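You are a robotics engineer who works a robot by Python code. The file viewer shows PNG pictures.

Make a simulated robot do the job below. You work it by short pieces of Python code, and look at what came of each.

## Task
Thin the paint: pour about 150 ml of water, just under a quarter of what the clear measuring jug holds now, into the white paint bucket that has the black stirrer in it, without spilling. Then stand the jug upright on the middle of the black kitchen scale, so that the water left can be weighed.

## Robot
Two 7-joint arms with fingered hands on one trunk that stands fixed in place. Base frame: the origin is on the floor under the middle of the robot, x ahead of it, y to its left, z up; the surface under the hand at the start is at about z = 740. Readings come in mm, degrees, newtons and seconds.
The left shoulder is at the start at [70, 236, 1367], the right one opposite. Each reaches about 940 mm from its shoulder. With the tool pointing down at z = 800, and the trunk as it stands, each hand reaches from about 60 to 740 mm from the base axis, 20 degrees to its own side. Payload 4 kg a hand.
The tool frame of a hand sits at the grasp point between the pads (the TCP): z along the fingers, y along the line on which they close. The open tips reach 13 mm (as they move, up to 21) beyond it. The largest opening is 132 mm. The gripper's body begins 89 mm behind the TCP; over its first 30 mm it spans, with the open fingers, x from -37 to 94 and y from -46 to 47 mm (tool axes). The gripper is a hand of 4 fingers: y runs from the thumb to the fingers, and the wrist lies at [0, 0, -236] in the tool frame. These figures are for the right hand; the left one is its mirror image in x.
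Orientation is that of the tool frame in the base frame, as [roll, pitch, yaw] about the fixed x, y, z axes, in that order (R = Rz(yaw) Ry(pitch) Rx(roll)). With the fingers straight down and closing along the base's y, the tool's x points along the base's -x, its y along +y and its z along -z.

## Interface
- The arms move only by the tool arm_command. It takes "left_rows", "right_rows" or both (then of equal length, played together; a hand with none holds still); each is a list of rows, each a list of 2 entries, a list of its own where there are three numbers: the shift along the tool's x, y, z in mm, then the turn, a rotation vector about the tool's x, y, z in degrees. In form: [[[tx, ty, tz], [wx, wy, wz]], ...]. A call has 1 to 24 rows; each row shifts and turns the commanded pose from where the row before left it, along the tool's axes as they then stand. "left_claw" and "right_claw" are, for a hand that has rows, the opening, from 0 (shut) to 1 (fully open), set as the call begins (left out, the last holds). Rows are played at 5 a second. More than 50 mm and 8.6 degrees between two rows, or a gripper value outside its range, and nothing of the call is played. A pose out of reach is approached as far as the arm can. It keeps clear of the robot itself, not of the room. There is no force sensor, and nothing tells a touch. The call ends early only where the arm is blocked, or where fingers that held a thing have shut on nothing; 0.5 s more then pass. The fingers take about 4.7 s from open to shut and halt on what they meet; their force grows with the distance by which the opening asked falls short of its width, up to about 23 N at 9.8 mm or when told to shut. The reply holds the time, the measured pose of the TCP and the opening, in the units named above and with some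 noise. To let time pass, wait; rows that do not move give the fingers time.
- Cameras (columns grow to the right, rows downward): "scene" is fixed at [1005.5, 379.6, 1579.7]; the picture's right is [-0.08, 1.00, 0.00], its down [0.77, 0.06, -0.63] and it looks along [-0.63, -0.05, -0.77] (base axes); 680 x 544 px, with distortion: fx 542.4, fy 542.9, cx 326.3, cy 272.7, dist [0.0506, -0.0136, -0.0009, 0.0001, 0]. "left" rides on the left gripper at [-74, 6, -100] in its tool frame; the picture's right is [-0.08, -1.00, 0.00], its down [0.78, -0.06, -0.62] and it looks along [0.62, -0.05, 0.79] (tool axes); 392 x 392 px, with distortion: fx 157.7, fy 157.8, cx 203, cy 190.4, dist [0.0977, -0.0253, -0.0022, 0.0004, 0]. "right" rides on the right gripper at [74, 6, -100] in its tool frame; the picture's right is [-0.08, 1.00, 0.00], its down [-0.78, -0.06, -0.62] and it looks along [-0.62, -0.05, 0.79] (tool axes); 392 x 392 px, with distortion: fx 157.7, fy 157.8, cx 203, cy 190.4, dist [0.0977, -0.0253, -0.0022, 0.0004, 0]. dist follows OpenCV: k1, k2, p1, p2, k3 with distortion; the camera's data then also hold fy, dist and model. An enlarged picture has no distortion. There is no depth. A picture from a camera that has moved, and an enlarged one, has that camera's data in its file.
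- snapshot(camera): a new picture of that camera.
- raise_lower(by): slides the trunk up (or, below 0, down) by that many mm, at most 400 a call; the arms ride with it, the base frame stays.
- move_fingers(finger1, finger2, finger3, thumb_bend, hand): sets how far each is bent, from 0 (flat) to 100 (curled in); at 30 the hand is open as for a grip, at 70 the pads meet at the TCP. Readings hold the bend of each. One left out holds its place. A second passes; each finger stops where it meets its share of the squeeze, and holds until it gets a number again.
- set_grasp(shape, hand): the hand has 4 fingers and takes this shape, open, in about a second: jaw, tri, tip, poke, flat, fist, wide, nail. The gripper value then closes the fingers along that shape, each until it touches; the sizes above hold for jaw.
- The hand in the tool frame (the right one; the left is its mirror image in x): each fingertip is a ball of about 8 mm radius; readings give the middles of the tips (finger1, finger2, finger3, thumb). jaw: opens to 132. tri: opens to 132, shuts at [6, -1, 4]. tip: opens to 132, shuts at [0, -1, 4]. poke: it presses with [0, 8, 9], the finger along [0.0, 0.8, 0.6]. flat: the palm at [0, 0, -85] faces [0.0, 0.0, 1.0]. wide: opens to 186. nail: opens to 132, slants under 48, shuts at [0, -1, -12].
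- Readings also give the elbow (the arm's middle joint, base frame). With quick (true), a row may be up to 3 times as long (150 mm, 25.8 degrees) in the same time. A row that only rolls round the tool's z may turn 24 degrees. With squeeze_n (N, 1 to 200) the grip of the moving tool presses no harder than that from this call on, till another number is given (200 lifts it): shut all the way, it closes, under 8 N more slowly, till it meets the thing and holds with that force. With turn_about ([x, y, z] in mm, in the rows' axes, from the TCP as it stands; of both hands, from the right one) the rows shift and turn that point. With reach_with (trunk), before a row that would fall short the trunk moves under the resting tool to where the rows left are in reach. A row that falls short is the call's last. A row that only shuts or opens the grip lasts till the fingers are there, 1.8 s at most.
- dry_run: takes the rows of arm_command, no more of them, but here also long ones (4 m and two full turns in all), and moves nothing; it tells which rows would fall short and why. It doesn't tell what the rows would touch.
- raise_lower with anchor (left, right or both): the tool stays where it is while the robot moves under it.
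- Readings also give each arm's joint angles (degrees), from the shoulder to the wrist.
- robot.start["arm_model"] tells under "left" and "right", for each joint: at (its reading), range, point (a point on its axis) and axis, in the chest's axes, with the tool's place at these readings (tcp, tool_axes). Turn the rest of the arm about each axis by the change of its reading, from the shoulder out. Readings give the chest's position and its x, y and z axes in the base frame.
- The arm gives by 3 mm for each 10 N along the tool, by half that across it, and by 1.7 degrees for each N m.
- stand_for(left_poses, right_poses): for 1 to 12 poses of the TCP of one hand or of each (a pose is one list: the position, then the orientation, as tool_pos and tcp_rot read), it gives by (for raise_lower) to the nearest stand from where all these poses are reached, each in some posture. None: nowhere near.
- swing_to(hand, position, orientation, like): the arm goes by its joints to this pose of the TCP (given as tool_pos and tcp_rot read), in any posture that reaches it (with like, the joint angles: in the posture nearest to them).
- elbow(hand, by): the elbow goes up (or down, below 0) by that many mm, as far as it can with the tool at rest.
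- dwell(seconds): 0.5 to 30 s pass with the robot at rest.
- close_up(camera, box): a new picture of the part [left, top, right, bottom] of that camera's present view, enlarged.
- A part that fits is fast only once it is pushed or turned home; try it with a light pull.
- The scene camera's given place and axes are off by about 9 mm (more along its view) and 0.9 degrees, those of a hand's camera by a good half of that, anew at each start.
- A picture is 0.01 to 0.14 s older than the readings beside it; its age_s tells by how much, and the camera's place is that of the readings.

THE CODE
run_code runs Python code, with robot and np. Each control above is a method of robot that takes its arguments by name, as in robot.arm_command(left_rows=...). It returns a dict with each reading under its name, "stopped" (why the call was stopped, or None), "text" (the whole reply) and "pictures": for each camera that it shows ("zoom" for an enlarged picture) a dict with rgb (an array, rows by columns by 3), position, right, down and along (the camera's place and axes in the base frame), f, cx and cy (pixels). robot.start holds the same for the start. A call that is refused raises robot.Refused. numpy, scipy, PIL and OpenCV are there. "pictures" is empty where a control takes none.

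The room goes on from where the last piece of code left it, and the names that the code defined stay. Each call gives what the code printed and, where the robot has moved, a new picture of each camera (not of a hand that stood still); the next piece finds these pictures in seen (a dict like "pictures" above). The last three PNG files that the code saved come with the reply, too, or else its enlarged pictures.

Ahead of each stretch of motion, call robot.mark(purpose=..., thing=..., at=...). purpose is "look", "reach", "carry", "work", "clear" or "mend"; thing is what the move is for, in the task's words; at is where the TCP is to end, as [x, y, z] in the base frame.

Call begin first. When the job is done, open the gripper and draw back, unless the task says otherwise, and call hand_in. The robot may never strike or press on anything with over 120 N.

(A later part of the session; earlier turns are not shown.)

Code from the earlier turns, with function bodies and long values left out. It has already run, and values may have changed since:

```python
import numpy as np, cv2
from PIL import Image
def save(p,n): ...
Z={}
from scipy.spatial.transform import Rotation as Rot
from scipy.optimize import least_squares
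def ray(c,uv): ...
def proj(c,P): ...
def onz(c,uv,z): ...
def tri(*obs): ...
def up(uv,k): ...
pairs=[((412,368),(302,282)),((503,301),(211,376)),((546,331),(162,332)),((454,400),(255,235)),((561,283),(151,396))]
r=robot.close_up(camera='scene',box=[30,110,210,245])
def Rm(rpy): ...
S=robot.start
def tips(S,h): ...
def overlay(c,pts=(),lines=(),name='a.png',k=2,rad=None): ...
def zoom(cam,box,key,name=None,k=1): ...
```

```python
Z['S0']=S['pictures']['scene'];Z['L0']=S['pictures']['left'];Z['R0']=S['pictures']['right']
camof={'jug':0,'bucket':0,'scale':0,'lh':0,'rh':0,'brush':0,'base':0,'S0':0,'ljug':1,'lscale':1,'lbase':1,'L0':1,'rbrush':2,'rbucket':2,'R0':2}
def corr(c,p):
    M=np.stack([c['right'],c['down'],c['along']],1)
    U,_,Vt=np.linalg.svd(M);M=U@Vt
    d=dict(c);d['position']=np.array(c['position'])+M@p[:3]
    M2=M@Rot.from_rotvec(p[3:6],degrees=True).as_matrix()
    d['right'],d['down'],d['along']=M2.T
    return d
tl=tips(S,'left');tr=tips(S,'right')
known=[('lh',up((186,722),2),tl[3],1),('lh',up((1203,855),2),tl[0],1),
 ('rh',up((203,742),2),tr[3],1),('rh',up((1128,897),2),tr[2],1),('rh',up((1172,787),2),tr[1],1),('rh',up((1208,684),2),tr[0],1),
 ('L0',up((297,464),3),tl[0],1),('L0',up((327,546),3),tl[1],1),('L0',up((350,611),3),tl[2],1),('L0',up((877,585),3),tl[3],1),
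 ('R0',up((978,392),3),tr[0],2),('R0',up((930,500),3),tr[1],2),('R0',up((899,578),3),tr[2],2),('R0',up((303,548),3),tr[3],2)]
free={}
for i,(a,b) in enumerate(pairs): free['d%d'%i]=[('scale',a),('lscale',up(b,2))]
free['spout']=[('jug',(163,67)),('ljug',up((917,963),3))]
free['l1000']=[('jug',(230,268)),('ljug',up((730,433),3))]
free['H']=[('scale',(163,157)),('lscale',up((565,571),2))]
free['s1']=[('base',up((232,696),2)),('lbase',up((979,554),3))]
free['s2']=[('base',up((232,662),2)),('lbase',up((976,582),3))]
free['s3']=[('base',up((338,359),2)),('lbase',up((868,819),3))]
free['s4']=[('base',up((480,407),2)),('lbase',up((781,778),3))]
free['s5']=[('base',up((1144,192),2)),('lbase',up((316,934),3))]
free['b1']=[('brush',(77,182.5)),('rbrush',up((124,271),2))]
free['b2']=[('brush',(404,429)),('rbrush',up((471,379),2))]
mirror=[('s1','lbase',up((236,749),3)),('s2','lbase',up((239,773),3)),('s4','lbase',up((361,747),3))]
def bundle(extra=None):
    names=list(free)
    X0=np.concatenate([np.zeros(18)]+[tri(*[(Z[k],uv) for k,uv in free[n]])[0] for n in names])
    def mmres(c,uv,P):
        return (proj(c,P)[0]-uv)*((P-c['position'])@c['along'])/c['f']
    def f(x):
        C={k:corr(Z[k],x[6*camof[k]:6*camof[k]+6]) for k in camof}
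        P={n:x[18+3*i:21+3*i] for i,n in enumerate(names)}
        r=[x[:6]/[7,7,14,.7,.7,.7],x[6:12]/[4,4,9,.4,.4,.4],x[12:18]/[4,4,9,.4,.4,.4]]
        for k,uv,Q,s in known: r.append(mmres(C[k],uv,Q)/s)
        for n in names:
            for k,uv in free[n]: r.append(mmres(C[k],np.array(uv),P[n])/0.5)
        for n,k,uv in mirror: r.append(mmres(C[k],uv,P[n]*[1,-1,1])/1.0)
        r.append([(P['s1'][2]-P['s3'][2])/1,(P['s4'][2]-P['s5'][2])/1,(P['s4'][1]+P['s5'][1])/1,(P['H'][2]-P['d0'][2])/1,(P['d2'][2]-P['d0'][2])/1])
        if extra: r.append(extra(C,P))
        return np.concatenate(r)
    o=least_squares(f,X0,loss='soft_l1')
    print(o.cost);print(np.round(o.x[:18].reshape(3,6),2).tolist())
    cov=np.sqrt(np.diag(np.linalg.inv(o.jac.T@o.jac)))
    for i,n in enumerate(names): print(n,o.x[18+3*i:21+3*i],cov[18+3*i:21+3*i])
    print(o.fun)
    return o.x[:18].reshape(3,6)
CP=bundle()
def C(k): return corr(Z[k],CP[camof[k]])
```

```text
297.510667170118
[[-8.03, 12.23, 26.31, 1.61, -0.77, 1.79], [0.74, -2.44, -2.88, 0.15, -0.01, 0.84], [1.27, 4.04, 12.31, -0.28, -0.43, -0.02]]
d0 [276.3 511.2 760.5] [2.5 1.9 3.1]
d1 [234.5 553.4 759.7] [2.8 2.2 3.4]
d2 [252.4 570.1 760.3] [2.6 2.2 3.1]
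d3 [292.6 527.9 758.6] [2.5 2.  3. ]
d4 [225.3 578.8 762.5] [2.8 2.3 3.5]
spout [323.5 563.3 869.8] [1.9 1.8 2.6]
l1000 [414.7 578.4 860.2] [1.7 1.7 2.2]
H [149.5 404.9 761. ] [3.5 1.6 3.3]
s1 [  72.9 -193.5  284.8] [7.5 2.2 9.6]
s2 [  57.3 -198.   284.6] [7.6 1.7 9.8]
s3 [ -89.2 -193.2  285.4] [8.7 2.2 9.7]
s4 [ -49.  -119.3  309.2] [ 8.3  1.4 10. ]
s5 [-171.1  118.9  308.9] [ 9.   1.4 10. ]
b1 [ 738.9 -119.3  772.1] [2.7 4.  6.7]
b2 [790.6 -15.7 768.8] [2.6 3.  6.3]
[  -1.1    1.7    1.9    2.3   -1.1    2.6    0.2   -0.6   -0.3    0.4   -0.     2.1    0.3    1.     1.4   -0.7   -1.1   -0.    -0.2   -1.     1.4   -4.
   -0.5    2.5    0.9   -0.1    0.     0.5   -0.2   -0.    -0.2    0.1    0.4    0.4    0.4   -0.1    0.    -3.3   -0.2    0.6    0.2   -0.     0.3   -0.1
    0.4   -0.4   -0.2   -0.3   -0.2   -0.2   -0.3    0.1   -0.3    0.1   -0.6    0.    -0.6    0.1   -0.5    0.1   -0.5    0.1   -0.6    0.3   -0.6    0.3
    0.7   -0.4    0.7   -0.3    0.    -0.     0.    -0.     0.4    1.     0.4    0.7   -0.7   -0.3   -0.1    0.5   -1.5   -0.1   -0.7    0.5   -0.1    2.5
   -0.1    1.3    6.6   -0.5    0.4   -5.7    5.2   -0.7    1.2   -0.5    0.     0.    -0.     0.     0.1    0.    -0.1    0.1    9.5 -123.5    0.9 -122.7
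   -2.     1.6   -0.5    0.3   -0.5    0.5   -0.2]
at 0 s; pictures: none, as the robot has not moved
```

```python
mirror=mirror[2:]
CP=bundle()
```

```text
9.285057418563353
[[-10.7, -0.01, 19.99, 0.66, -0.3, 0.9], [2.28, -2.95, -2.64, 0.54, -0.51, -0.41], [0.32, 4.06, 13.21, -0.07, 0.11, 0.27]]
d0 [276.3 518.6 757.8] [2.4 1.7 2.5]
d1 [233.4 560.9 757. ] [2.7 1.9 2.8]
d2 [251.1 577.9 757.8] [2.5 2.  2.6]
d3 [292.8 535.5 757. ] [2.4 1.7 2.6]
d4 [223.6 586.6 759.8] [2.7 2.1 2.9]
spout [323.2 568.7 871.3] [1.8 1.6 2.1]
l1000 [414.6 584.9 862.8] [1.6 1.5 1.8]
H [151.6 410.  757.8] [3.3 1.4 2.7]
s1 [  81.7 -185.3  260.8] [7.4 1.7 8.1]
s2 [  66.3 -189.8  260.6] [7.6 1.7 8. ]
s3 [ -81.4 -186.1  261.1] [8.5 1.6 8.2]
s4 [ -54.4 -121.6  269.5] [8.2 0.9 8.8]
s5 [-182.6  121.7  269.4] [9.2 1.  8.9]
b1 [ 744.2 -119.7  757.4] [2.2 3.4 5.5]
b2 [796.2 -13.6 756.4] [2.1 2.4 5.1]
[-1.5 -0.   1.4  0.9 -0.4  1.3  0.6 -0.7 -0.3  1.3 -1.3 -1.   0.1  1.   1.5 -0.2  0.3  0.7 -0.1 -0.3  0.5 -0.2 -0.4 -0.   0.7  0.  -0.1  0.5 -0.2 -0.2  0.2
 -0.1  0.4  0.2  0.1 -0.3  0.1 -0.2 -0.2  0.6  0.2 -0.   0.2 -0.  -0.2 -0.   0.1 -0.   0.1 -0.  -0.1  0.  -0.1  0.  -0.2  0.1 -0.2  0.1 -0.3  0.1 -0.3  0.1
 -0.3  0.2 -0.3  0.1  0.4 -0.2  0.4 -0.2 -0.2  0.1 -0.2  0.1  0.1 -0.   0.1 -0.   0.6 -0.   0.6  0.  -0.1 -0.1 -0.1 -0.1 -0.1  0.6 -0.1  0.5 -0.3 -0.3 -0.4
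 -0.2  0.3 -0.2  0.3 -0.1 -0.4 -0.1  0.3 -0.2  0.3  0.  -0.3  0.2 -0.2 -0.4 -0.3  0.1  0.1 -0.   0. ]
at 0 s; pictures: none, as the robot has not moved
```

```python
zoom('scene',[466,234,562,332],'jug2','a.png',2);camof['jug2']=0
print(Z['jug2']['f'])
```

```text
3031.9
at 0 s; pictures: a.png
```

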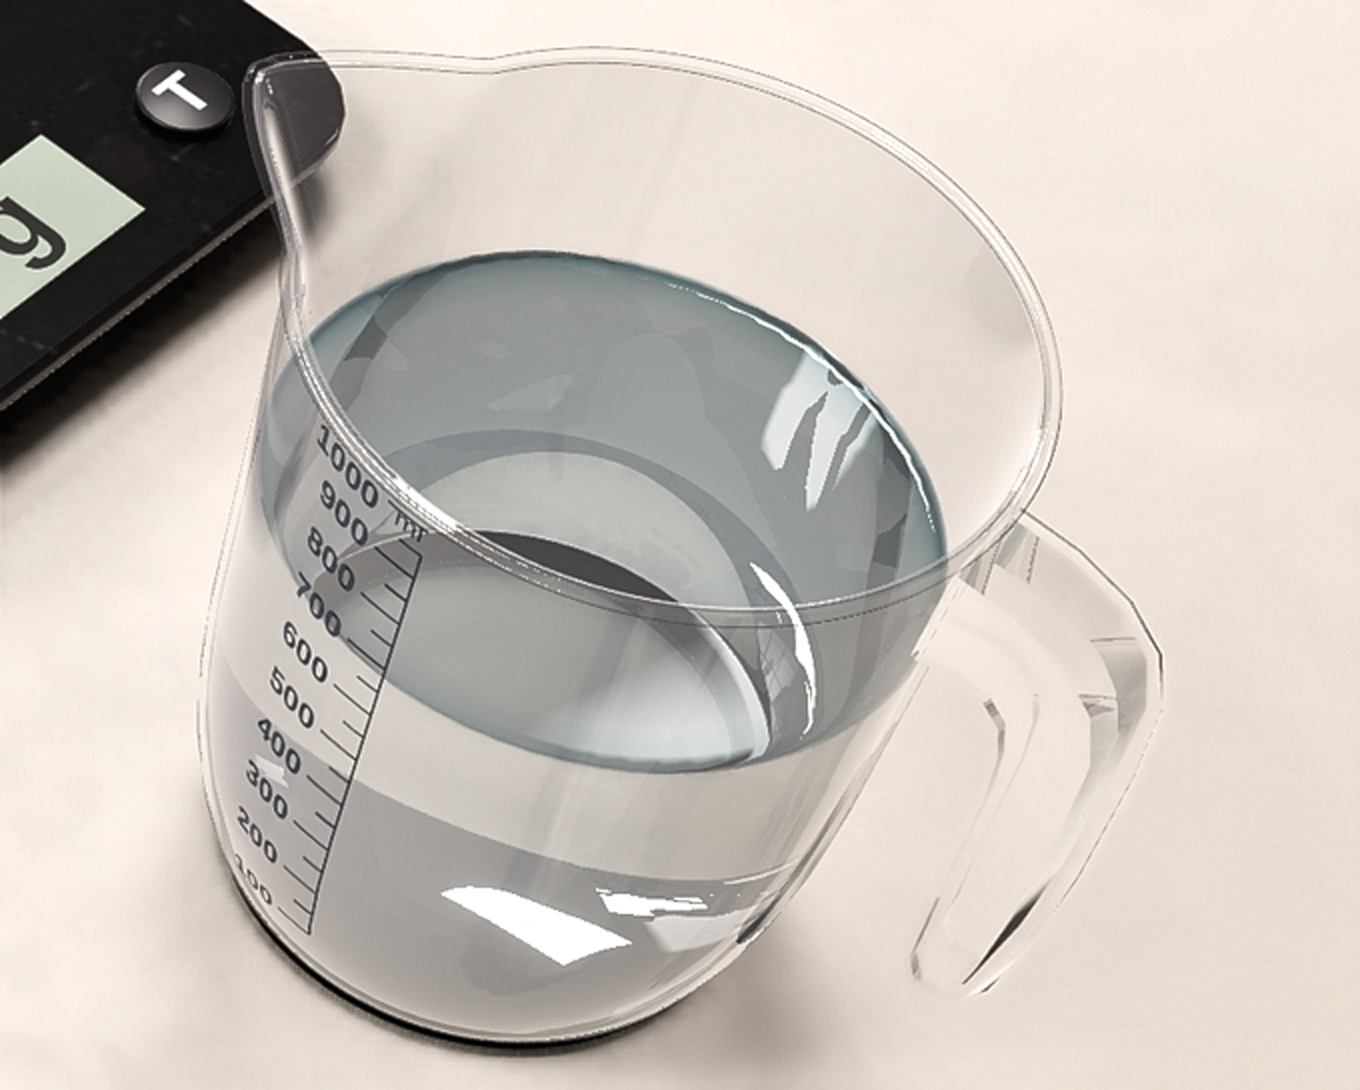

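```python
def circ(c,r,n=120):
    t=np.linspace(0,2*np.pi,n);return np.stack([c[0]+r*np.cos(t),c[1]+r*np.sin(t),np.full(n,c[2])],1)
def fitc(obs,x0,z=None):
    def f(x):
        r=[]
        for c,pts in obs:
            for uv in pts:
                P=onz(c,uv,x[2]);r.append(np.hypot(*(P[:2]-x[:2]))-x[3])
        if z is not None: r.append((x[2]-z)*10)
        return np.array(r)
    o=least_squares(f,x0);print(o.x,'res',o.fun);return o.x
U=lambda L,k:[up(p,k) for p in L]
rimS=U([(600,53),(700,63),(800,96),(900,152),(1000,250),(1052,380),(1030,485),(960,562),(860,604),(760,616),(650,605),(540,570),(430,510),(340,420)],2)
rimL=U([(430,297),(330,315),(255,385),(232,490),(255,620),(318,738),(420,855),(540,932),(660,963),(540,322),(660,390),(790,535),(845,660)],3)
rim=fitc([(C('jug2'),rimS),(C('ljug'),rimL)],[370,620,870,60])
watS=U([(530,251),(420,268),(340,308),(650,268),(760,312),(860,385),(925,475),(945,560),(820,745),(690,773),(560,755),(460,717),(385,672),(295,575),(262,470)],2)
watL=U([(530,334),(460,372),(420,430),(408,500),(425,600),(480,715),(570,815),(670,873),(770,894),(850,875),(932,740),(915,620)],3)
wat=fitc([(C('jug2'),watS),(C('ljug'),watL)],[370,620,830,55])
botS=U([(240,905),(300,975),(400,1030),(520,1055),(600,1045),(660,1020)],2)
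bot=fitc([(C('jug2'),botS)],[370,620,740,50],z=740)
bk=fitc([(C('bucket'),[(340,60),(260,75),(200,118),(163,200),(185,290),(270,375),(380,403),(470,380),(530,310),(548,240),(525,160),(440,85)]),(C('rbucket'),U([(335,570),(400,440),(500,310),(620,200),(770,112)],2))],[560,480,880,100])
bb=fitc([(C('rbucket'),U([(116,550),(135,420),(200,310),(300,205),(420,125),(140,635)],2)),(C('L0'),U([(480,28),(540,50),(590,38),(620,10)],3)),(C('bucket'),[(200,420),(260,467),(340,484),(440,455)])],[560,480,740,90])
overlay(C('jug2'),lines=[circ(rim,rim[3]),circ(wat,wat[3]),circ(bot,bot[3])],name='a.png')
overlay(C('ljug'),lines=[circ(rim,rim[3]),circ(wat,wat[3]),circ(bot,bot[3])],name='b.png',k=3)
im=Z['jug2']['rgb'][200:480,105:245];Image.fromarray(cv2.resize(im,None,fx=5,fy=5,interpolation=cv2.INTER_CUBIC)).save('c.png')
```

```text
[375.2 623.7 872.8  55.9] res [ 0.   0.3 -0.3 -0.6 -0.6 -0.   0.3  0.6  0.4  0.1 -0.3 -0.8 -0.6 -0.5  0.  -0.1 -0.  -0.3 -0.1 -0.2  0.5  0.5  0.1  0.3  0.9  0.7 -0.3]
[374.4 624.4 829.5  52. ] res [ 0.4  0.4  0.3 -0.3 -0.7 -0.6 -0.4 -0.3  0.7  0.6 -0.3 -0.6 -0.3 -0.1 -0.1  0.2 -0.1  0.2  0.1 -0.2  0.3  0.7  0.1  0.  -0.1  0.1 -0. ]
[373.5 624.7 740.   43.5] res [-0.1  0.2 -0.2  0.1 -0.  -0.   0. ]
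[598.8 448.5 872.5  94.6] res [-0.   0.3  0.1  0.6 -1.1 -0.1  1.1  1.4 -1.6 -0.4  0.6 -0.4 -0.8 -0.5  0.3  0.9 -0.3]
[598.2 448.2 749.6  89.1] res [-1.2  1.2  0.  -0.7 -0.1 -2.   0.9 -0.1  0.3 -0.7  2.6  1.2 -1.1 -0.2]
at 0 s; pictures: a.png, b.png, c.png
```

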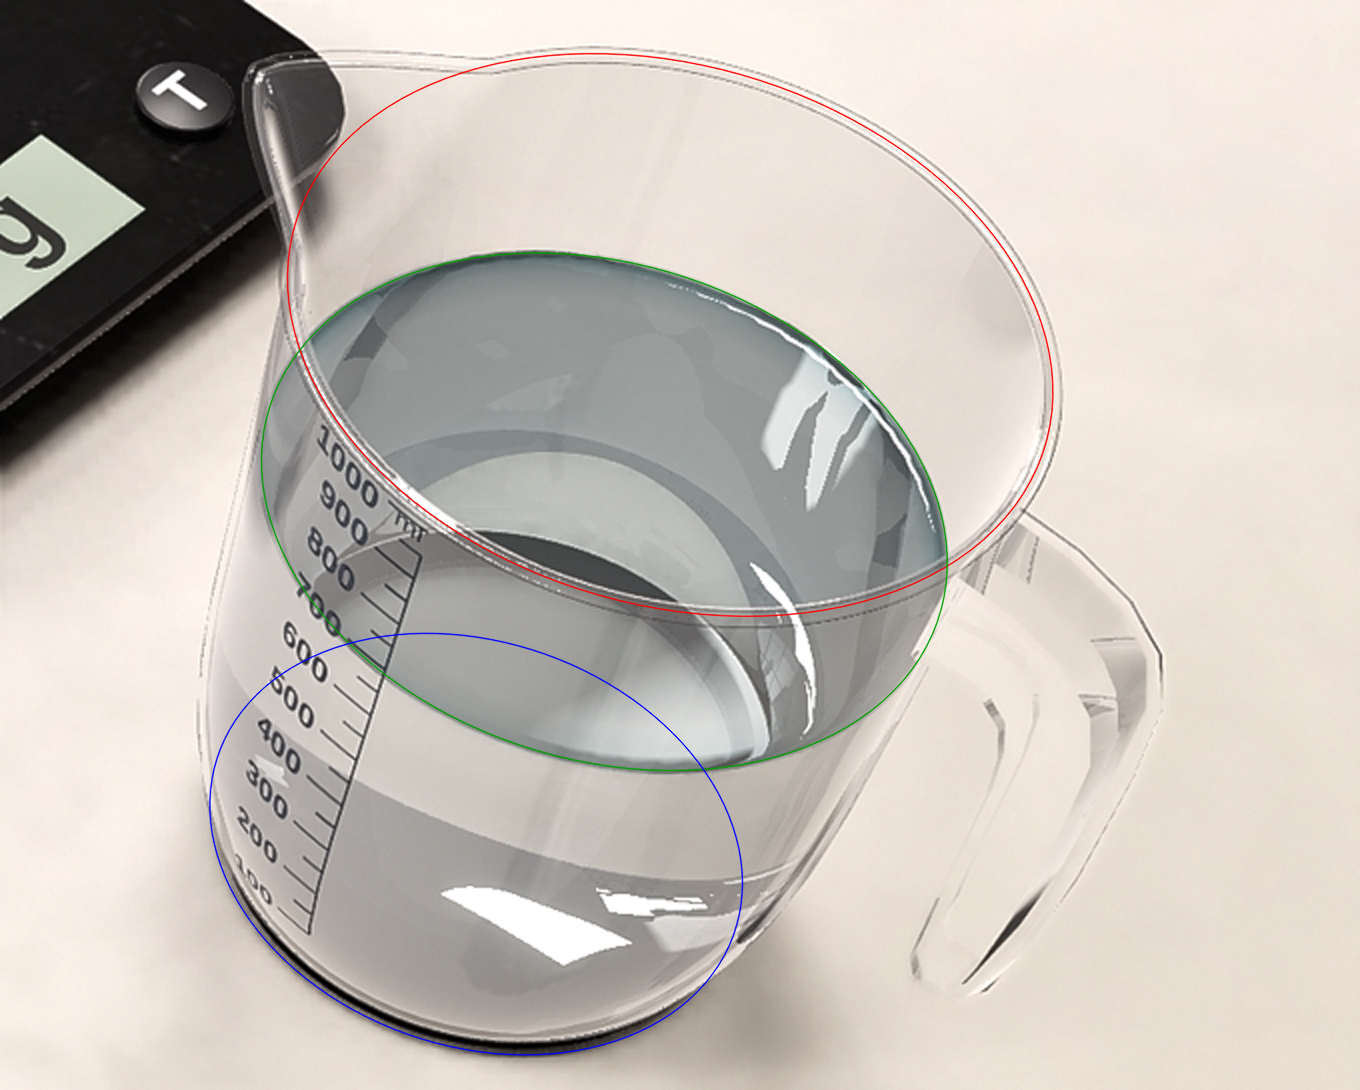

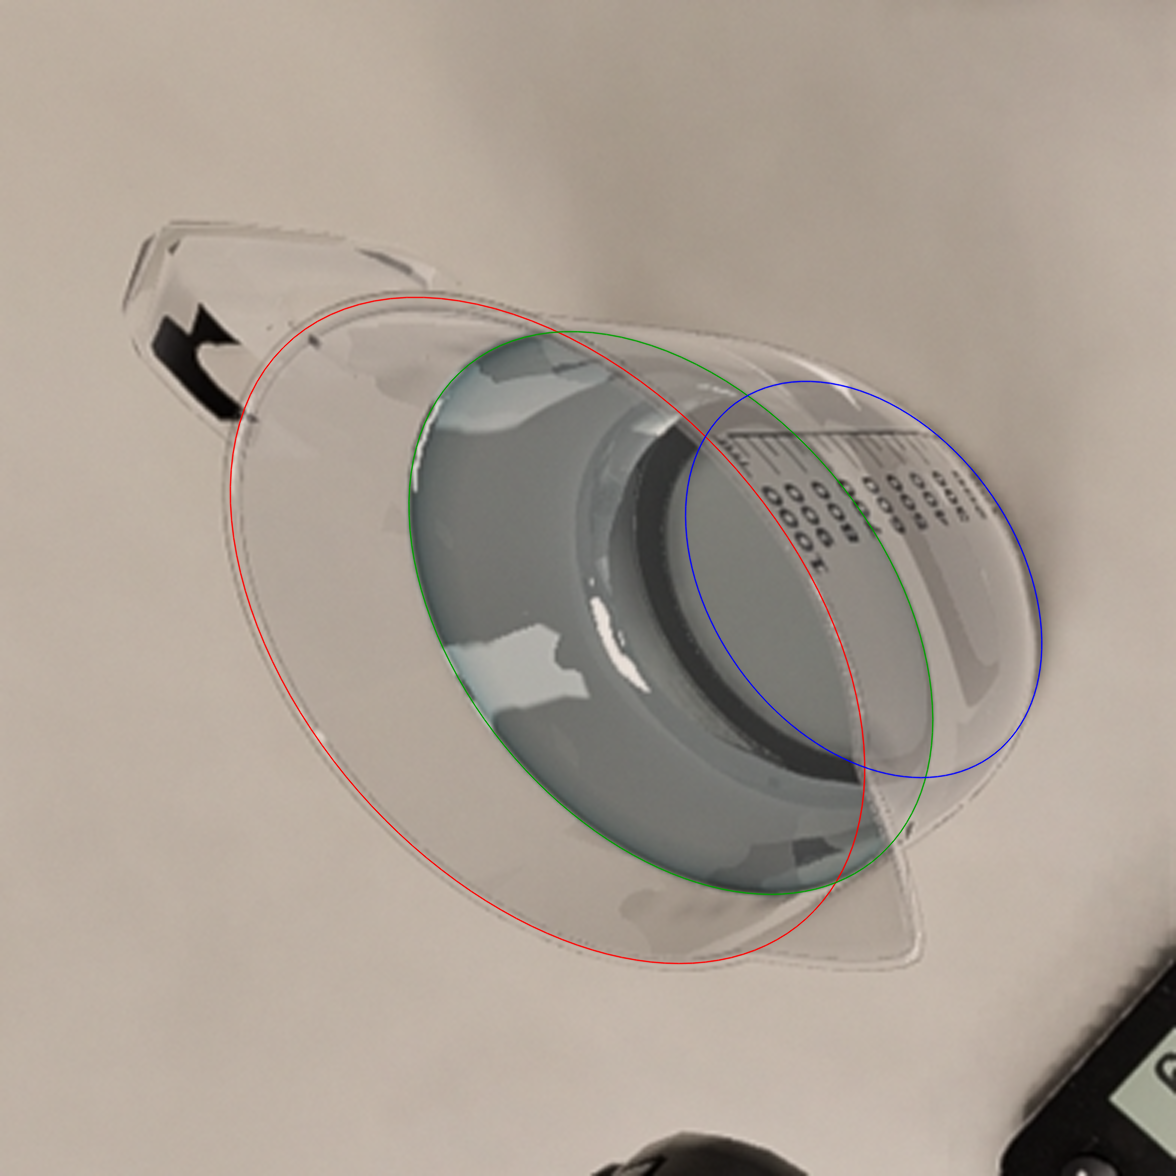

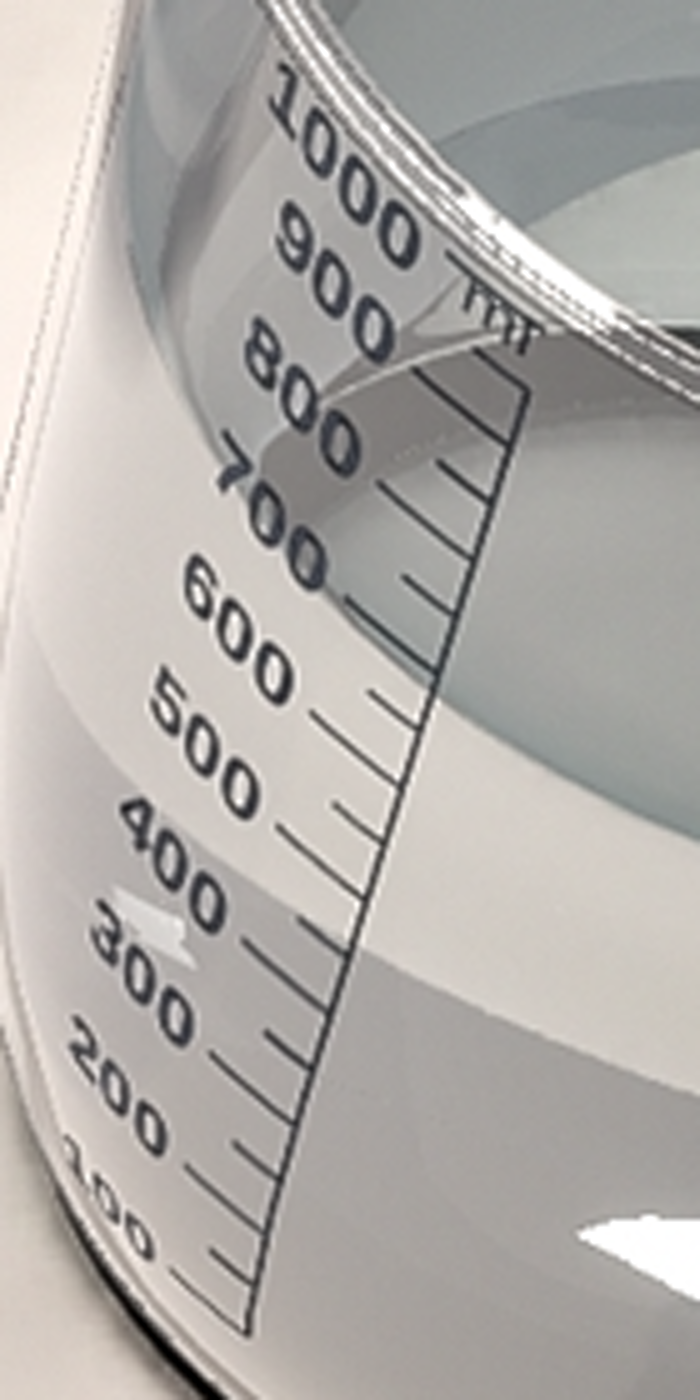

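```python
JC=np.array([374.7,624.1,740.])
def onplane(c,uv,P0,n):
    o,d=ray(c,uv);return o+d*((P0-o)@n)/(d@n)
sp=tri((C('jug2'),up((256,70),2)),(C('ljug'),up((915,960),3)));print(sp)
sd=sp[0]-np.r_[rim[:2],0];sd[2]=0;print(np.linalg.norm(sd),np.degrees(np.arctan2(sd[1],sd[0])));sd/=np.linalg.norm(sd)
td=np.array([414.6,584.9,0])-np.r_[rim[:2],0];print(np.linalg.norm(td),np.degrees(np.arctan2(td[1],td[0])));td/=np.linalg.norm(td)
ez=np.array([0,0,1.])
ticks={950:(528,393),900:(512,447),800:(476,561),700:(440,677),600:(402,790),500:(366,903),400:(330,1016),300:(296,1127),200:(267,1237),100:(248,1336)}
for v,p in ticks.items():
    P=onplane(C('jug2'),up(p,5)+[105,200],JC,np.cross(ez,td));print(v,round((P-JC)@td,1),round(P[2],1))
print('handle outline in the spout plane')
for p in [(1022,510),(1075,545),(1130,600),(1162,660),(1162,710),(1110,820),(1060,905),(990,990),(945,990),(912,965),(940,895),(990,780),(1003,740),(985,690),(930,660)]:
    P=onplane(C('jug2'),up(p,2),JC,np.cross(ez,sd));print(p,round((P-JC)@sd,1),round(P[2],1))
for p in [(225,435),(165,385),(122,310),(145,240),(175,222),(350,238),(430,270),(440,287)]:
    P=onplane(C('ljug'),up(p,3),JC,np.cross(ez,sd));print(p,round((P-JC)@sd,1),round(P[2],1))
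print('silhouette: closest approach to axis')
def sil(c,uv):
    o,d=ray(c,uv);t=((JC-o)[:2]@d[:2])/(d[:2]@d[:2]);P=o+t*d;return round(np.hypot(*(P-JC)[:2]),1),round(P[2],1)
for p in [(275,330),(250,440),(225,545),(205,640),(197,720),(203,780),(950,590),(915,665),(870,755),(820,845),(770,915),(720,970)]: print(p,sil(C('jug2'),up(p,2)))
# scale corners
cs=C('scale')
def line(a,b): return onz(cs,a,757.5),onz(cs,b,757.5)
E=[line((65,187),(260,58)),line((315,62),(615,270)),line((610,320),(410,462)),line((355,460),(58,229))]
def inter(l,m):
    t=np.linalg.solve(np.stack([(l[1]-l[0])[:2],-(m[1]-m[0])[:2]],1),(m[0]-l[0])[:2]);return l[0]+t[0]*(l[1]-l[0])
SCc=np.array([inter(E[i],E[(i+1)%4]) for i in range(4)]);print(SCc,SCc.mean(0),[np.linalg.norm(SCc[i]-SCc[i-1]) for i in range(4)])
print('table edge',onz(C('S0'),(0,455),740),onz(C('S0'),(588,76),740))
```

```text
(array([323.7, 568.9, 870.6]), [0.5, 0.5])
75.17046452906476 -133.20921700000096
55.33782369010766 -44.57299158640558
950 55.6 862.4
900 55.2 857.0
800 54.8 845.7
700 54.2 833.8
600 54.1 822.4
500 53.7 810.5
400 53.2 798.4
300 52.6 786.1
200 51.3 773.0
100 49.1 760.0
handle outline in the spout plane
(1022, 510) -58.7 880.3
(1075, 545) -67.5 880.2
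(1130, 600) -77.7 876.9
(1162, 660) -85.3 870.0
(1162, 710) -88.5 861.2
(1110, 820) -89.0 834.9
(1060, 905) -88.1 812.5
(990, 990) -84.6 786.3
(945, 990) -78.6 780.0
(912, 965) -72.5 780.4
(940, 895) -71.7 798.3
(990, 780) -71.0 827.2
(1003, 740) -70.2 836.4
(985, 690) -64.8 843.4
(930, 660) -55.7 842.2
(225, 435) -50.5 885.7
(165, 385) -59.9 885.6
(122, 310) -73.8 875.6
(145, 240) -87.6 851.2
(175, 222) -91.7 838.4
(350, 238) -90.8 793.1
(430, 270) -84.3 778.2
(440, 287) -80.3 781.1
silhouette: closest approach to axis
(275, 330) (np.float64(54.4), np.float64(847.9))
(250, 440) (np.float64(53.1), np.float64(821.7))
(225, 545) (np.float64(52.1), np.float64(795.5))
(205, 640) (np.float64(50.7), np.float64(771.0))
(197, 720) (np.float64(48.2), np.float64(750.3))
(203, 780) (np.float64(44.3), np.float64(735.1))
(950, 590) (np.float64(51.9), np.float64(841.1))
(915, 665) (np.float64(51.8), np.float64(822.5))
(870, 755) (np.float64(51.3), np.float64(799.1))
(820, 845) (np.float64(50.0), np.float64(774.3))
(770, 915) (np.float64(47.4), np.float64(753.0))
(720, 970) (np.float64(43.8), np.float64(734.5))
[[ 66.7 468.6 757.5]
 [225.  625.1 757.5]
 [339.8 503.1 757.5]
 [189.1 350.4 757.5]] [205.2 486.8 757.5] [np.float64(170.10138302586296), np.float64(222.61903186673683), np.float64(167.60202960074452), np.float64(214.55069472654853)]
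table edge [ 700.9 -168.6  740. ] [-443.3  970.6  740. ]
at 0 s; pictures: none, as the robot has not moved
```

```python
Rl=Rm(S['left_tcp_rot']);pl=np.array(S['left_tool_pos'])
def totool(P): return (P-pl)@Rl
for n,a,b in [('f pip',(1150,557),(175,580)),('f dip',(1204,757),(237,473)),('t pip',(303,452),(928,717)),('t dip',(208,639),(914,607))]:
    P,e=tri((C('lh'),up(a,2)),(C('L0'),up(b,3)));print(n,totool(P),e)
cb=C('bucket')
paint=fitc([(cb,[(230,200),(270,180),(330,173),(400,190),(460,240),(490,300),(493,345),(190,255)]),(C('rbucket'),U([(745,135),(778,200),(770,370),(710,490),(610,605),(540,655)],2))],[598,448,790,88])
for z in (paint[2],): print('stirrer enters',onz(cb,(320,215),z))
print('stirrer at rim',onz(cb,(195,310),875), 'top?',[onz(cb,(120,370),z) for z in (900,920,940)])
print('wall',onz(C('S0'),(0,210),0),onz(C('S0'),(340,55),0),'cabinet',onz(C('S0'),(520,77),0))
def Rtool(phi,p):
    f,q=np.radians([phi,p]);z=np.array([np.cos(f)*np.cos(q),np.sin(f)*np.cos(q),-np.sin(q)]);y=np.array([-np.sin(f),np.cos(f),0]);return np.stack([np.cross(y,z),y,z],1)
def rpy(R): return Rot.from_matrix(R).as_euler('xyz',degrees=True)
def pose(p,R): return [float(v) for v in np.r_[p,rpy(R)]]
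r=robot.stand_for(left_poses=[pose([375,624,805],Rtool(-6,20))]);print(r['text'])
r=robot.stand_for(left_poses=[pose([375,624,805],Rtool(-6,20)),pose([285,634,840],Rtool(-6,20)),pose([205,487,823],Rtool(-6,20))]);print(r['text'])
zoom('left',[24,34,74,84],'lhandle','a.png',2);camof['lhandle']=1
zoom('scene',[520,272,570,330],'handle','b.png',1);camof['handle']=0
im=Z['handle']['rgb'].astype(float);im=np.clip((im-190)*4,0,255).astype(np.uint8);Image.fromarray(cv2.resize(im,None,fx=2,fy=2)).save('b.png')
```

```text
f pip [-33.   58.7 -49.2] [0.3, 0.3]
f dip [-32.   70.3 -17.2] [0.2, 0.2]
t pip [-10.3 -57.3 -47.2] [0.1, 0.1]
t dip [ -9.3 -71.2 -15.9] [0.0, 0.0]
[598.6 448.5 775.   84.7] res [ 0.8 -0.  -1.4 -1.  -1.8 -0.6  0.1 -0.4  2.8  0.9  0.1  0.3  0.8 -0.5]
stirrer enters [543.1 440.5 775. ]
stirrer at rim [655.1 371.7 875. ] top? [array([698.5, 339.5, 900. ]), array([707.4, 340.3, 920. ]), array([716.3, 341.2, 940. ])]
wall [ -566.6 -1126.3     0. ] [-1904.6   206.7     0. ] cabinet [-1714.8  1164.6     0. ]
by: -100.0
by: -100.0
at 0 s; pictures: scene, a.png, b.png
```

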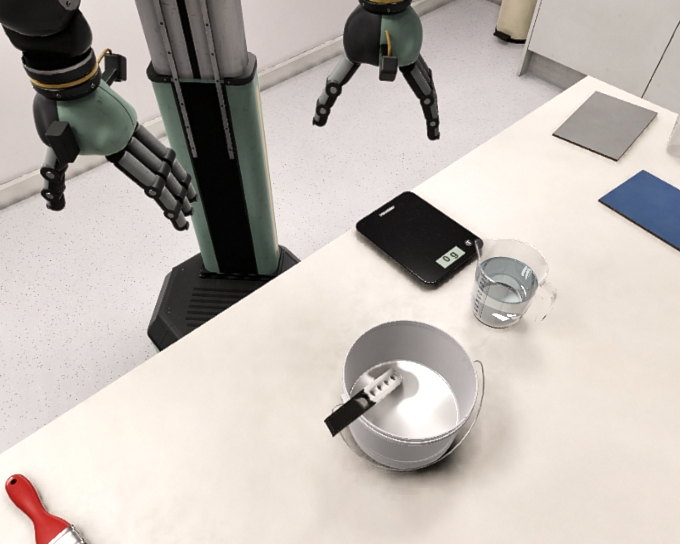

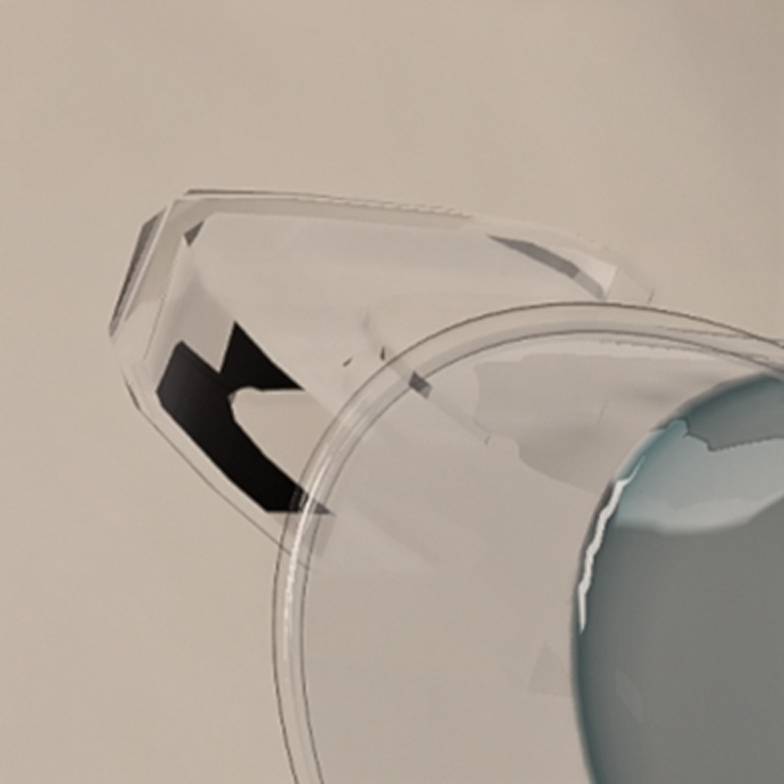

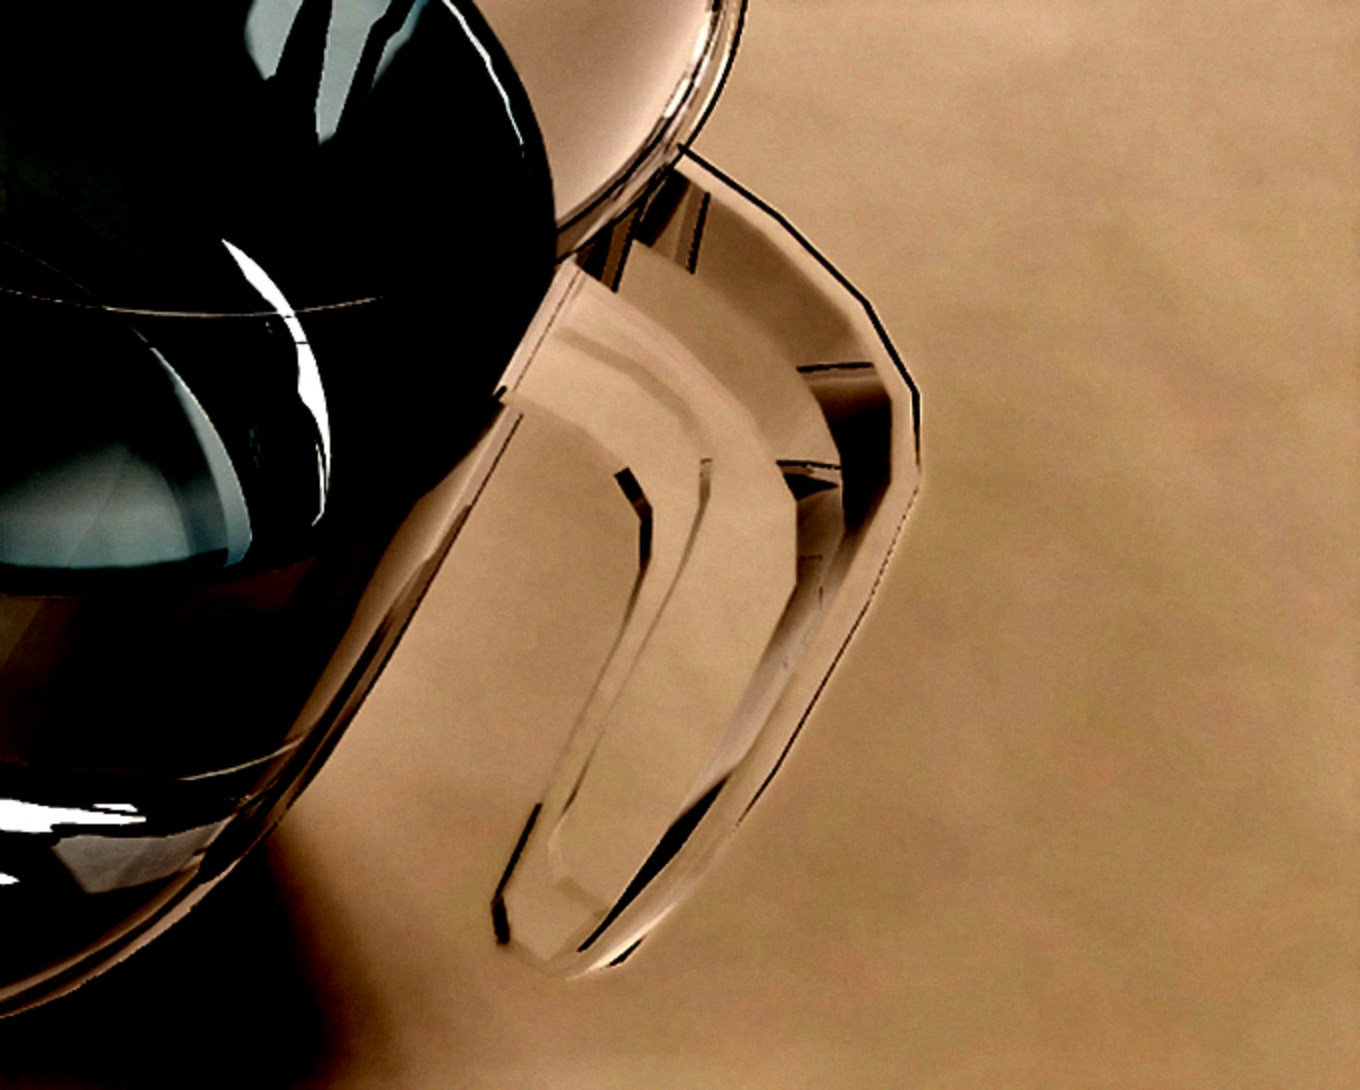

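```python
from scipy.spatial.transform import Slerp
AM=S['arm_model']['left']
def fk(q,dz=0):
    T=np.eye(4);pts=[]
    for i in range(7):
        p=np.array(AM['point'][i]);a=np.array(AM['axis'][i]);a=a/np.linalg.norm(a)
        pts.append(T[:3,:3]@p+T[:3,3])
        R=Rot.from_rotvec(a*np.radians(q[i]-AM['at'][i])).as_matrix();M=np.eye(4);M[:3,:3]=R;M[:3,3]=p-R@p;T=T@M
    Rc=np.array(S['chest axes']).T;pc=np.array(S['chest position'])+[0,0,dz]
    return pc+Rc@(T[:3,:3]@AM['tcp']+T[:3,3]),Rc@T[:3,:3]@np.array(AM['tool_axes']).T,pc+np.array(pts)@Rc.T
lo,hi=np.array(AM['range']).T
def ik(p,R,q0,dz=0,w=0.02):
    def f(q):
        a,B,_=fk(q,dz);return np.r_[a-p,Rot.from_matrix(B@R.T).as_rotvec(degrees=True)*3,(q-q0)*w]
    o=least_squares(f,np.clip(q0,lo+1,hi-1),bounds=(lo,hi));return o.x,np.linalg.norm(o.fun[:6])
def rows_from(p0,R0,path):
    rows=[]
    for p,R in path:
        rows.append([[float(v) for v in R0.T@(p-p0)],[float(v) for v in Rot.from_matrix(R0.T@R).as_rotvec(degrees=True)]]);p0,R0=p,R
    return rows
def Rz(a): return Rot.from_euler('z',a,degrees=True).as_matrix()
def Ry(a): return Rot.from_euler('y',a,degrees=True).as_matrix()
AZ=-133.2
PHI,PIT=-8,23
Rg=Rtool(PHI,PIT);pg=np.array([374.7,624.1,810.])
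# jug frame: origin base centre, x to the spout
Rj0=Rz(AZ);R_jt=Rj0.T@Rg;p_jt=Rj0.T@(pg-JC);LIP=np.array([75,0,130.6])
def tool_for(lip,az,th):
    Rj=Rz(az)@Ry(th);pj=np.array(lip)-Rj@LIP;return pj+Rj@p_jt,Rj@R_jt
def tool_up(base,az):
    Rj=Rz(az);return np.array(base)+Rj@p_jt,Rj@R_jt
for dz in (-100,-170,-240):
  for az in (-110,):
    keys=[(pg-110*Rg[:,2],Rg),(pg,Rg),(pg+[0,0,120],Rg),tool_for([610,520,1000],az,0),tool_for([616,495,945],az,28),tool_for([616,495,935],az,38),tool_for([616,495,935],az,50),tool_up([205,487,757.5],-133)]
    q=np.array(AM['at']);p0,R0=pl+[0,0,dz],Rl;print(dz,az)
    for p,R in keys:
        sl=Slerp([0,1],Rot.from_matrix([R0,R]))
        for t in np.linspace(0,1,7)[1:]: q,e=ik(p0+(p-p0)*t,sl(t).as_matrix(),q,dz)
        print(p,q,round(e,1),fk(q,dz)[2][3]);p0,R0=p,R
    r=robot.dry_run(left_rows=rows_from(pl+[0,0,dz],Rl,keys));print(r['text'])
```

```text
-100 -110
[274.4 638.2 853. ] [ -40.3   89.1  -65.    78.2   83.7    9.2 -172. ] 0.5 [  57.3  582.4 1233.3]
[374.7 624.1 810. ] [  47.2   81.4 -143.3   74.    73.1    4.  -170.7] 0.0 [ 103.6  576.2 1201.1]
[374.7 624.1 930. ] [ -51.2  109.5  -55.1   92.3   84.    -2.2 -168.3] 0.0 [ 151.8  571.6 1311.1]
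[635.7 590.5 939.4] [ -60.4  124.5   -7.8   93.9   32.8  -35.1 -144.1] 0.0 [ 252.4  524.3 1335.9]
[648.4 584.  926.7] [ -66.   131.2   -6.9   95.1   35.1  -51.4 -160.8] 38.9 [ 288.3  499.3 1331.1]
[649.  585.6 933.4] [ -66.   132.5   -8.2   95.6   37.6  -54.9 -168.5] 51.9 [ 293.2  494.6 1333.3]
[648.4 583.9 953.5] [ -66.   138.6  -12.4   96.8   39.3  -63.1 -172. ] 62.6 [ 315.4  470.5 1343.7]
[205.  487.  827.5] [ -53.7   77.2  -50.8   83.6   84.    27.4 -172. ] 65.3 [  -0.4  568.8 1192.1]
left hand would fall short: row 1, 2, 3, 5, 6, 7, 8 (row 1: joint 5, 7 at its end (1 is at the shoulder); short by 108.0 mm and 23.0 degrees; another posture of the arm reaches the last pose; with reach_with the robot looks for a place from which the rows are in reach)
left fingertips at the last pose, as now bent (base frame): [[228.0, 558.0, 949.0], [220.0, 560.0, 928.0], [211.0, 561.0, 906.0], [198.0, 411.0, 928.0]]
-170 -110
[274.4 638.2 853. ] [  -0.6  100.8 -104.9   89.5   84.    11.9 -172. ] 2.4 [  61.2  582.4 1232.7]
[374.7 624.1 810. ] [ -50.8   99.4  -45.6   87.1   74.1    3.8 -172. ] 0.0 [ 109.7  581.9 1202.5]
[374.7 624.1 930. ] [ -32.6  117.7  -72.6  100.7   84.     1.1 -166.5] 0.0 [ 149.7  557.  1306.4]
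[635.7 590.5 939.4] [ -44.3  129.8  -19.4  100.9   28.9  -33.5 -138.8] 0.0 [ 239.9  509.2 1330.2]
[648.4 584.  926.7] [ -66.   131.4   -9.9   94.9   52.   -55.9 -172. ] 4.3 [ 287.6  499.9 1261. ]
[649.  585.6 933.4] [ -66.   138.1  -15.4   95.4   52.3  -62.7 -172. ] 19.1 [ 312.5  473.8 1272.8]
[648.4 583.9 953.5] [ -66.   146.   -20.7   96.8   51.   -72.  -172. ] 32.7 [ 338.4  439.1 1285.4]
[205.  487.  827.5] [  37.8   98.7 -147.    99.4   84.    27.3 -172. ] 70.4 [  26.3  581.5 1209.4]
left hand would fall short: row 1, 6, 7, 8 (row 1: joint 5, 7 at its end (1 is at the shoulder); short by 85.0 mm and 20.0 degrees; another posture of the arm reaches the last pose; with reach_with the robot looks for a place from which the rows are in reach)
left fingertips at the last pose, as now bent (base frame): [[228.0, 558.0, 1019.0], [220.0, 559.0, 998.0], [211.0, 561.0, 976.0], [198.0, 411.0, 998.0]]
-240 -110
[274.4 638.2 853. ] [  -0.1  111.9 -105.3   98.9   84.    14.6 -171.5] 0.0 [  60.7  569.2 1228.9]
[374.7 624.1 810. ] [ -17.2  108.2  -76.2   97.5   71.9    6.6 -172. ] 0.0 [  99.6  575.  1201.6]
[374.7 624.1 930. ] [ -14.8  126.5  -83.3  107.2   78.1    7.8 -163.5] 0.0 [ 118.9  533.2 1302.4]
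[635.7 590.5 939.4] [ -32.4  136.8  -26.9  105.4   25.   -29.9 -132.2] 0.0 [ 223.2  483.6 1318.2]
[648.4 584.  926.7] [ -53.9  141.5  -23.6  101.9   49.   -58.6 -160.2] 0.0 [ 299.2  462.  1259.8]
[649.  585.6 933.4] [ -62.4  146.9  -27.2   98.    62.2  -68.4 -169.3] 0.0 [ 333.1  437.1 1234.1]
[648.4 583.9 953.5] [ -60.   147.   -24.2   98.6   54.4  -72.4 -172. ] 23.2 [ 329.5  435.7 1245.2]
[205.  487.  827.5] [  10.3  110.3 -121.9  111.2   84.    30.2 -172. ] 68.9 [  35.4  570.5 1218.8]
left hand would fall short: row 7, 8 (row 7: joint 2, 7 at its end (1 is at the shoulder); short by 18.0 mm and 11.0 degrees; another posture of the arm reaches the last pose; with reach_with the robot looks for a place from which the rows are in reach)
left fingertips at the last pose, as now bent (base frame): [[228.0, 558.0, 1089.0], [220.0, 559.0, 1068.0], [211.0, 560.0, 1046.0], [198.0, 411.0, 1068.0]]
at 0 s; pictures: scene
```

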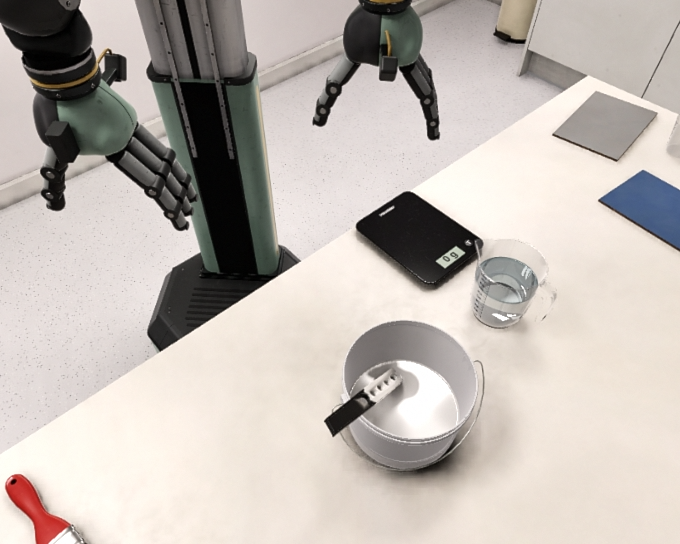

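```python
import time
AP=np.array(AM['point']);AA=np.array(AM['axis']);AA/=np.linalg.norm(AA,axis=1)[:,None];AT=np.array(AM['at'])
KK=[np.array([[0,-a[2],a[1]],[a[2],0,-a[0]],[-a[1],a[0],0]]) for a in AA];KK2=[k@k for k in KK]
Rc=np.array(S['chest axes']).T;pc0=np.array(S['chest position']);TA=np.array(AM['tool_axes']).T;TC=np.array(AM['tcp']);I3=np.eye(3)
def fkj(q,dz=0):
    R=Rc.copy();t=pc0+[0,0,dz];pts=np.zeros((7,3));ax=np.zeros((7,3));d=np.radians(q-AT)
    for i in range(7):
        pts[i]=R@AP[i]+t;ax[i]=R@AA[i]
        R=R@(I3+np.sin(d[i])*KK[i]+(1-np.cos(d[i]))*KK2[i]);t=pts[i]-R@AP[i]
    p=R@TC+t
    J=np.r_[np.cross(ax,p-pts).T*np.pi/180,ax.T*3]
    return p,R@TA,pts,J
def ik(p,R,q0,dz=0,n=60,cen=0.0):
    q=np.clip(np.array(q0,float),lo,hi)
    for it in range(n):
        a,B,_,J=fkj(q,dz);e=np.r_[p-a,Rot.from_matrix(R@B.T).as_rotvec(degrees=True)*3]
        if np.linalg.norm(e)<0.05 and (cen==0 or it>5): break
        free_=np.ones(7,bool)
        for _ in range(3):
            Jf=J*free_;Ji=Jf.T@np.linalg.inv(Jf@Jf.T+0.05*np.eye(6));dq=Ji@e
            if cen and it<5:
                g=(np.exp(-(q-lo)/12)-np.exp(-(hi-q)/12))*cen;dq+=(np.eye(7)-Ji@Jf)@(g*free_)
            bad=((q<=lo)&(dq<0))|((q>=hi)&(dq>0))
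            if not bad.any(): break
            free_&=~bad
        m=np.abs(dq).max()
        if m>20: dq*=20/m
        q=np.clip(q+dq,lo,hi)
    return q,np.linalg.norm(e)
rng=np.random.default_rng(0)
def margin(q): return min((q-lo).min(),(hi-q).min())
def sols(p,R,dz,n=40):
    out=[]
    for i in range(n):
        q,e=ik(p,R,rng.uniform(lo,hi),dz)
        if e<0.5: out.append(q)
    return out
t=time.time()
for dz in (-150,-300):
    for nm,(p,R) in [('grasp',(pg,Rg)),('pour',tool_for([616,495,935],-110,48)),('scale',tool_up([205,487,757.5],-120))]:
        so=sorted(sols(p,R,dz),key=lambda q:fkj(q,dz)[2][3][2]);print(dz,nm,len(so))
        for q in so[::2]: print('  ',q,round(margin(q)),fkj(q,dz)[2][3])
print(time.time()-t)
```

```text
-150 grasp 7
   [-13.3  22.4  74.1  80.9 -83.9  -5.4 101.4] 0 [  6.4 395.8 914.3]
   [-24.   25.8  64.4  84.4 -71.2   5.7 107. ] 13 [-40.5 412.1 937.5]
   [-26.2  26.7  62.5  85.1 -68.4   7.8 108.4] 16 [-49.2 416.3 943.8]
   [ 122.   134.1 -140.8   92.4  -17.6   26.8  136.8] 6 [-111.1  498.5 1076.1]
-150 pour 21
   [  7.9   6.7  39.1  90.7 -18.8  -2.8  56. ] 30 [140.4 295.9 881.6]
   [  4.8  10.9  33.4  91.  -12.7  -1.7  60.9] 34 [123.5 318.1 883.1]
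   [ 3.1 13.5 30.1 91.2 -9.1 -1.3 63.9] 36 [114.5 331.9 885.5]
   [ 17.2  -2.1  54.1  89.4 -33.1  -7.3  43.9] 21 [189.6 248.5 890.6]
   [ 23.9  -6.1  64.   88.4 -41.2 -11.2  36.8] 17 [222.7 226.6 904.6]
   [ 52.6 -10.2 105.1  83.6 -66.5 -33.4  12.1] 13 [ 340.   204.3 1000.1]
   [ 12.2  64.9 -47.   86.7  51.5 -18.1 115.2] 32 [ 125.4  540.2 1057.5]
   [ 42.7  70.  -91.3  84.6  62.2 -28.2 125.9] 22 [ 168.9  551.3 1108.3]
   [  76.5   64.8 -140.6   82.2   72.   -41.4  137.1] 6 [ 224.8  541.3 1155.1]
   [  80.1   63.  -146.9   81.8   73.5  -43.9  139. ] 0 [ 234.7  537.4 1161.8]
   [  80.1   63.  -147.    81.8   73.5  -43.9  139.1] 0 [ 234.9  537.3 1161.9]
-150 scale 6
   [-29.5 -14.3  90.3 119.5 -84.    5.1 107.8] 0 [-100.6  180.3  917.9]
   [-30.  -14.3  89.9 119.6 -83.5   5.3 107.9] 1 [-102.6  180.3  919.1]
   [-39.2 -13.7  80.3 120.7 -72.4   9.1 109.7] 9 [-144.6  183.5  946.9]
-300 grasp 21
   [-22.   31.3  77.5 101.7 -84.    1.6 129.7] 0 [-29.6 442.2 804.6]
   [ 146.3  146.4 -106.5  103.9  -71.4    8.6  133.2] 1 [-74.6 453.  835.7]
   [ 140.6  145.  -108.2  104.8  -65.    11.6  135.3] 2 [-93.3 459.  854.6]
   [-65.7  42.   66.6 108.1 -34.7  21.3 147. ] 0 [-143.3  489.5  957.9]
   [  60.   123.  -109.9  108.8   23.5   23.2  172. ] 0 [ -79.   542.7 1140.6]
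   [ 151.5   61.2  104.9  102.    82.6    2.4 -166.3] 1 [ 143.2  554.6 1187.2]
   [ 167.7   62.6   98.5  103.6   73.     7.8 -169. ] 2 [ 101.5  558.3 1195.6]
   [ 169.8   62.7   97.6  103.8   71.7    8.5 -169.4] 0 [  96.1  558.6 1196.2]
   [   3.3  116.9  -88.3  105.    63.8   12.1 -172. ] 0 [  62.5  559.4 1196.8]
   [   3.2  116.9  -88.3  105.    63.8   12.1 -172. ] 0 [  62.5  559.4 1196.8]
   [  -3.6  117.   -85.3  104.4   67.9   10.3 -170.6] 1 [  79.7  559.2 1197.1]
-300 pour 24
   [ 16.1   8.8  41.4 106.  -24.1 -25.1  61.5] 32 [185.9 309.2 747.3]
   [ 23.3   1.3  50.1 105.4 -32.5 -27.9  53.7] 24 [224.9 267.7 757.2]
   [ -1.2  37.8  18.  106.7   4.1 -22.   86.7] 37 [ 93.1 456.3 798.6]
   [ -7.7  59.8   2.7 106.1  23.  -24.8 103.6] 38 [ 76.9 536.3 891.3]
   [ -6.6  72.6  -9.9 105.4  33.3 -28.3 113.2] 39 [ 87.2 565.3 955.5]
   [  73.4   85.5 -105.   104.2   46.2  -34.8  126.1] 38 [ 121.7  579.4 1043.2]
   [ 111.4   83.  -147.   103.8   49.2  -36.9  129.4] 0 [ 133.9  578.2 1064.7]
   [-47.2 114.6  -5.1 102.3  60.9 -46.6 143.3] 19 [ 194.7  552.5 1141.2]
   [-48.3 123.9 -13.  101.6  65.9 -52.3 150.6] 18 [ 229.5  527.9 1169.8]
   [114.7   4.8 146.4 105.3 -34.1 -82.  -66. ] 1 [ 393.   282.4 1188.1]
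   [ 118.7   14.6  136.9  103.1   55.   -80.2 -149.7] 10 [ 370.2  344.2 1206. ]
   [ 118.5   11.1  136.7  104.7   41.6  -81.5 -135.3] 10 [ 375.8  323.6 1208.4]
-300 scale 7
   [-37.3  -5.9 102.5 141.3 -84.   16.  140.5] 0 [-147.4  230.5  794.2]
   [-45.7  -7.3  96.  141.6 -73.8  17.  140.9] 2 [-182.6  222.3  826.6]
   [  49.5  146.3 -139.4  142.2   43.2   19.2  149.7] 1 [-157.8  445.1 1229.5]
   [  48.6  145.3 -139.7  142.2   44.7   19.1  149.8] 2 [-152.4  449.7 1231. ]
3.110778570175171
at 0 s; pictures: none, as the robot has not moved
```

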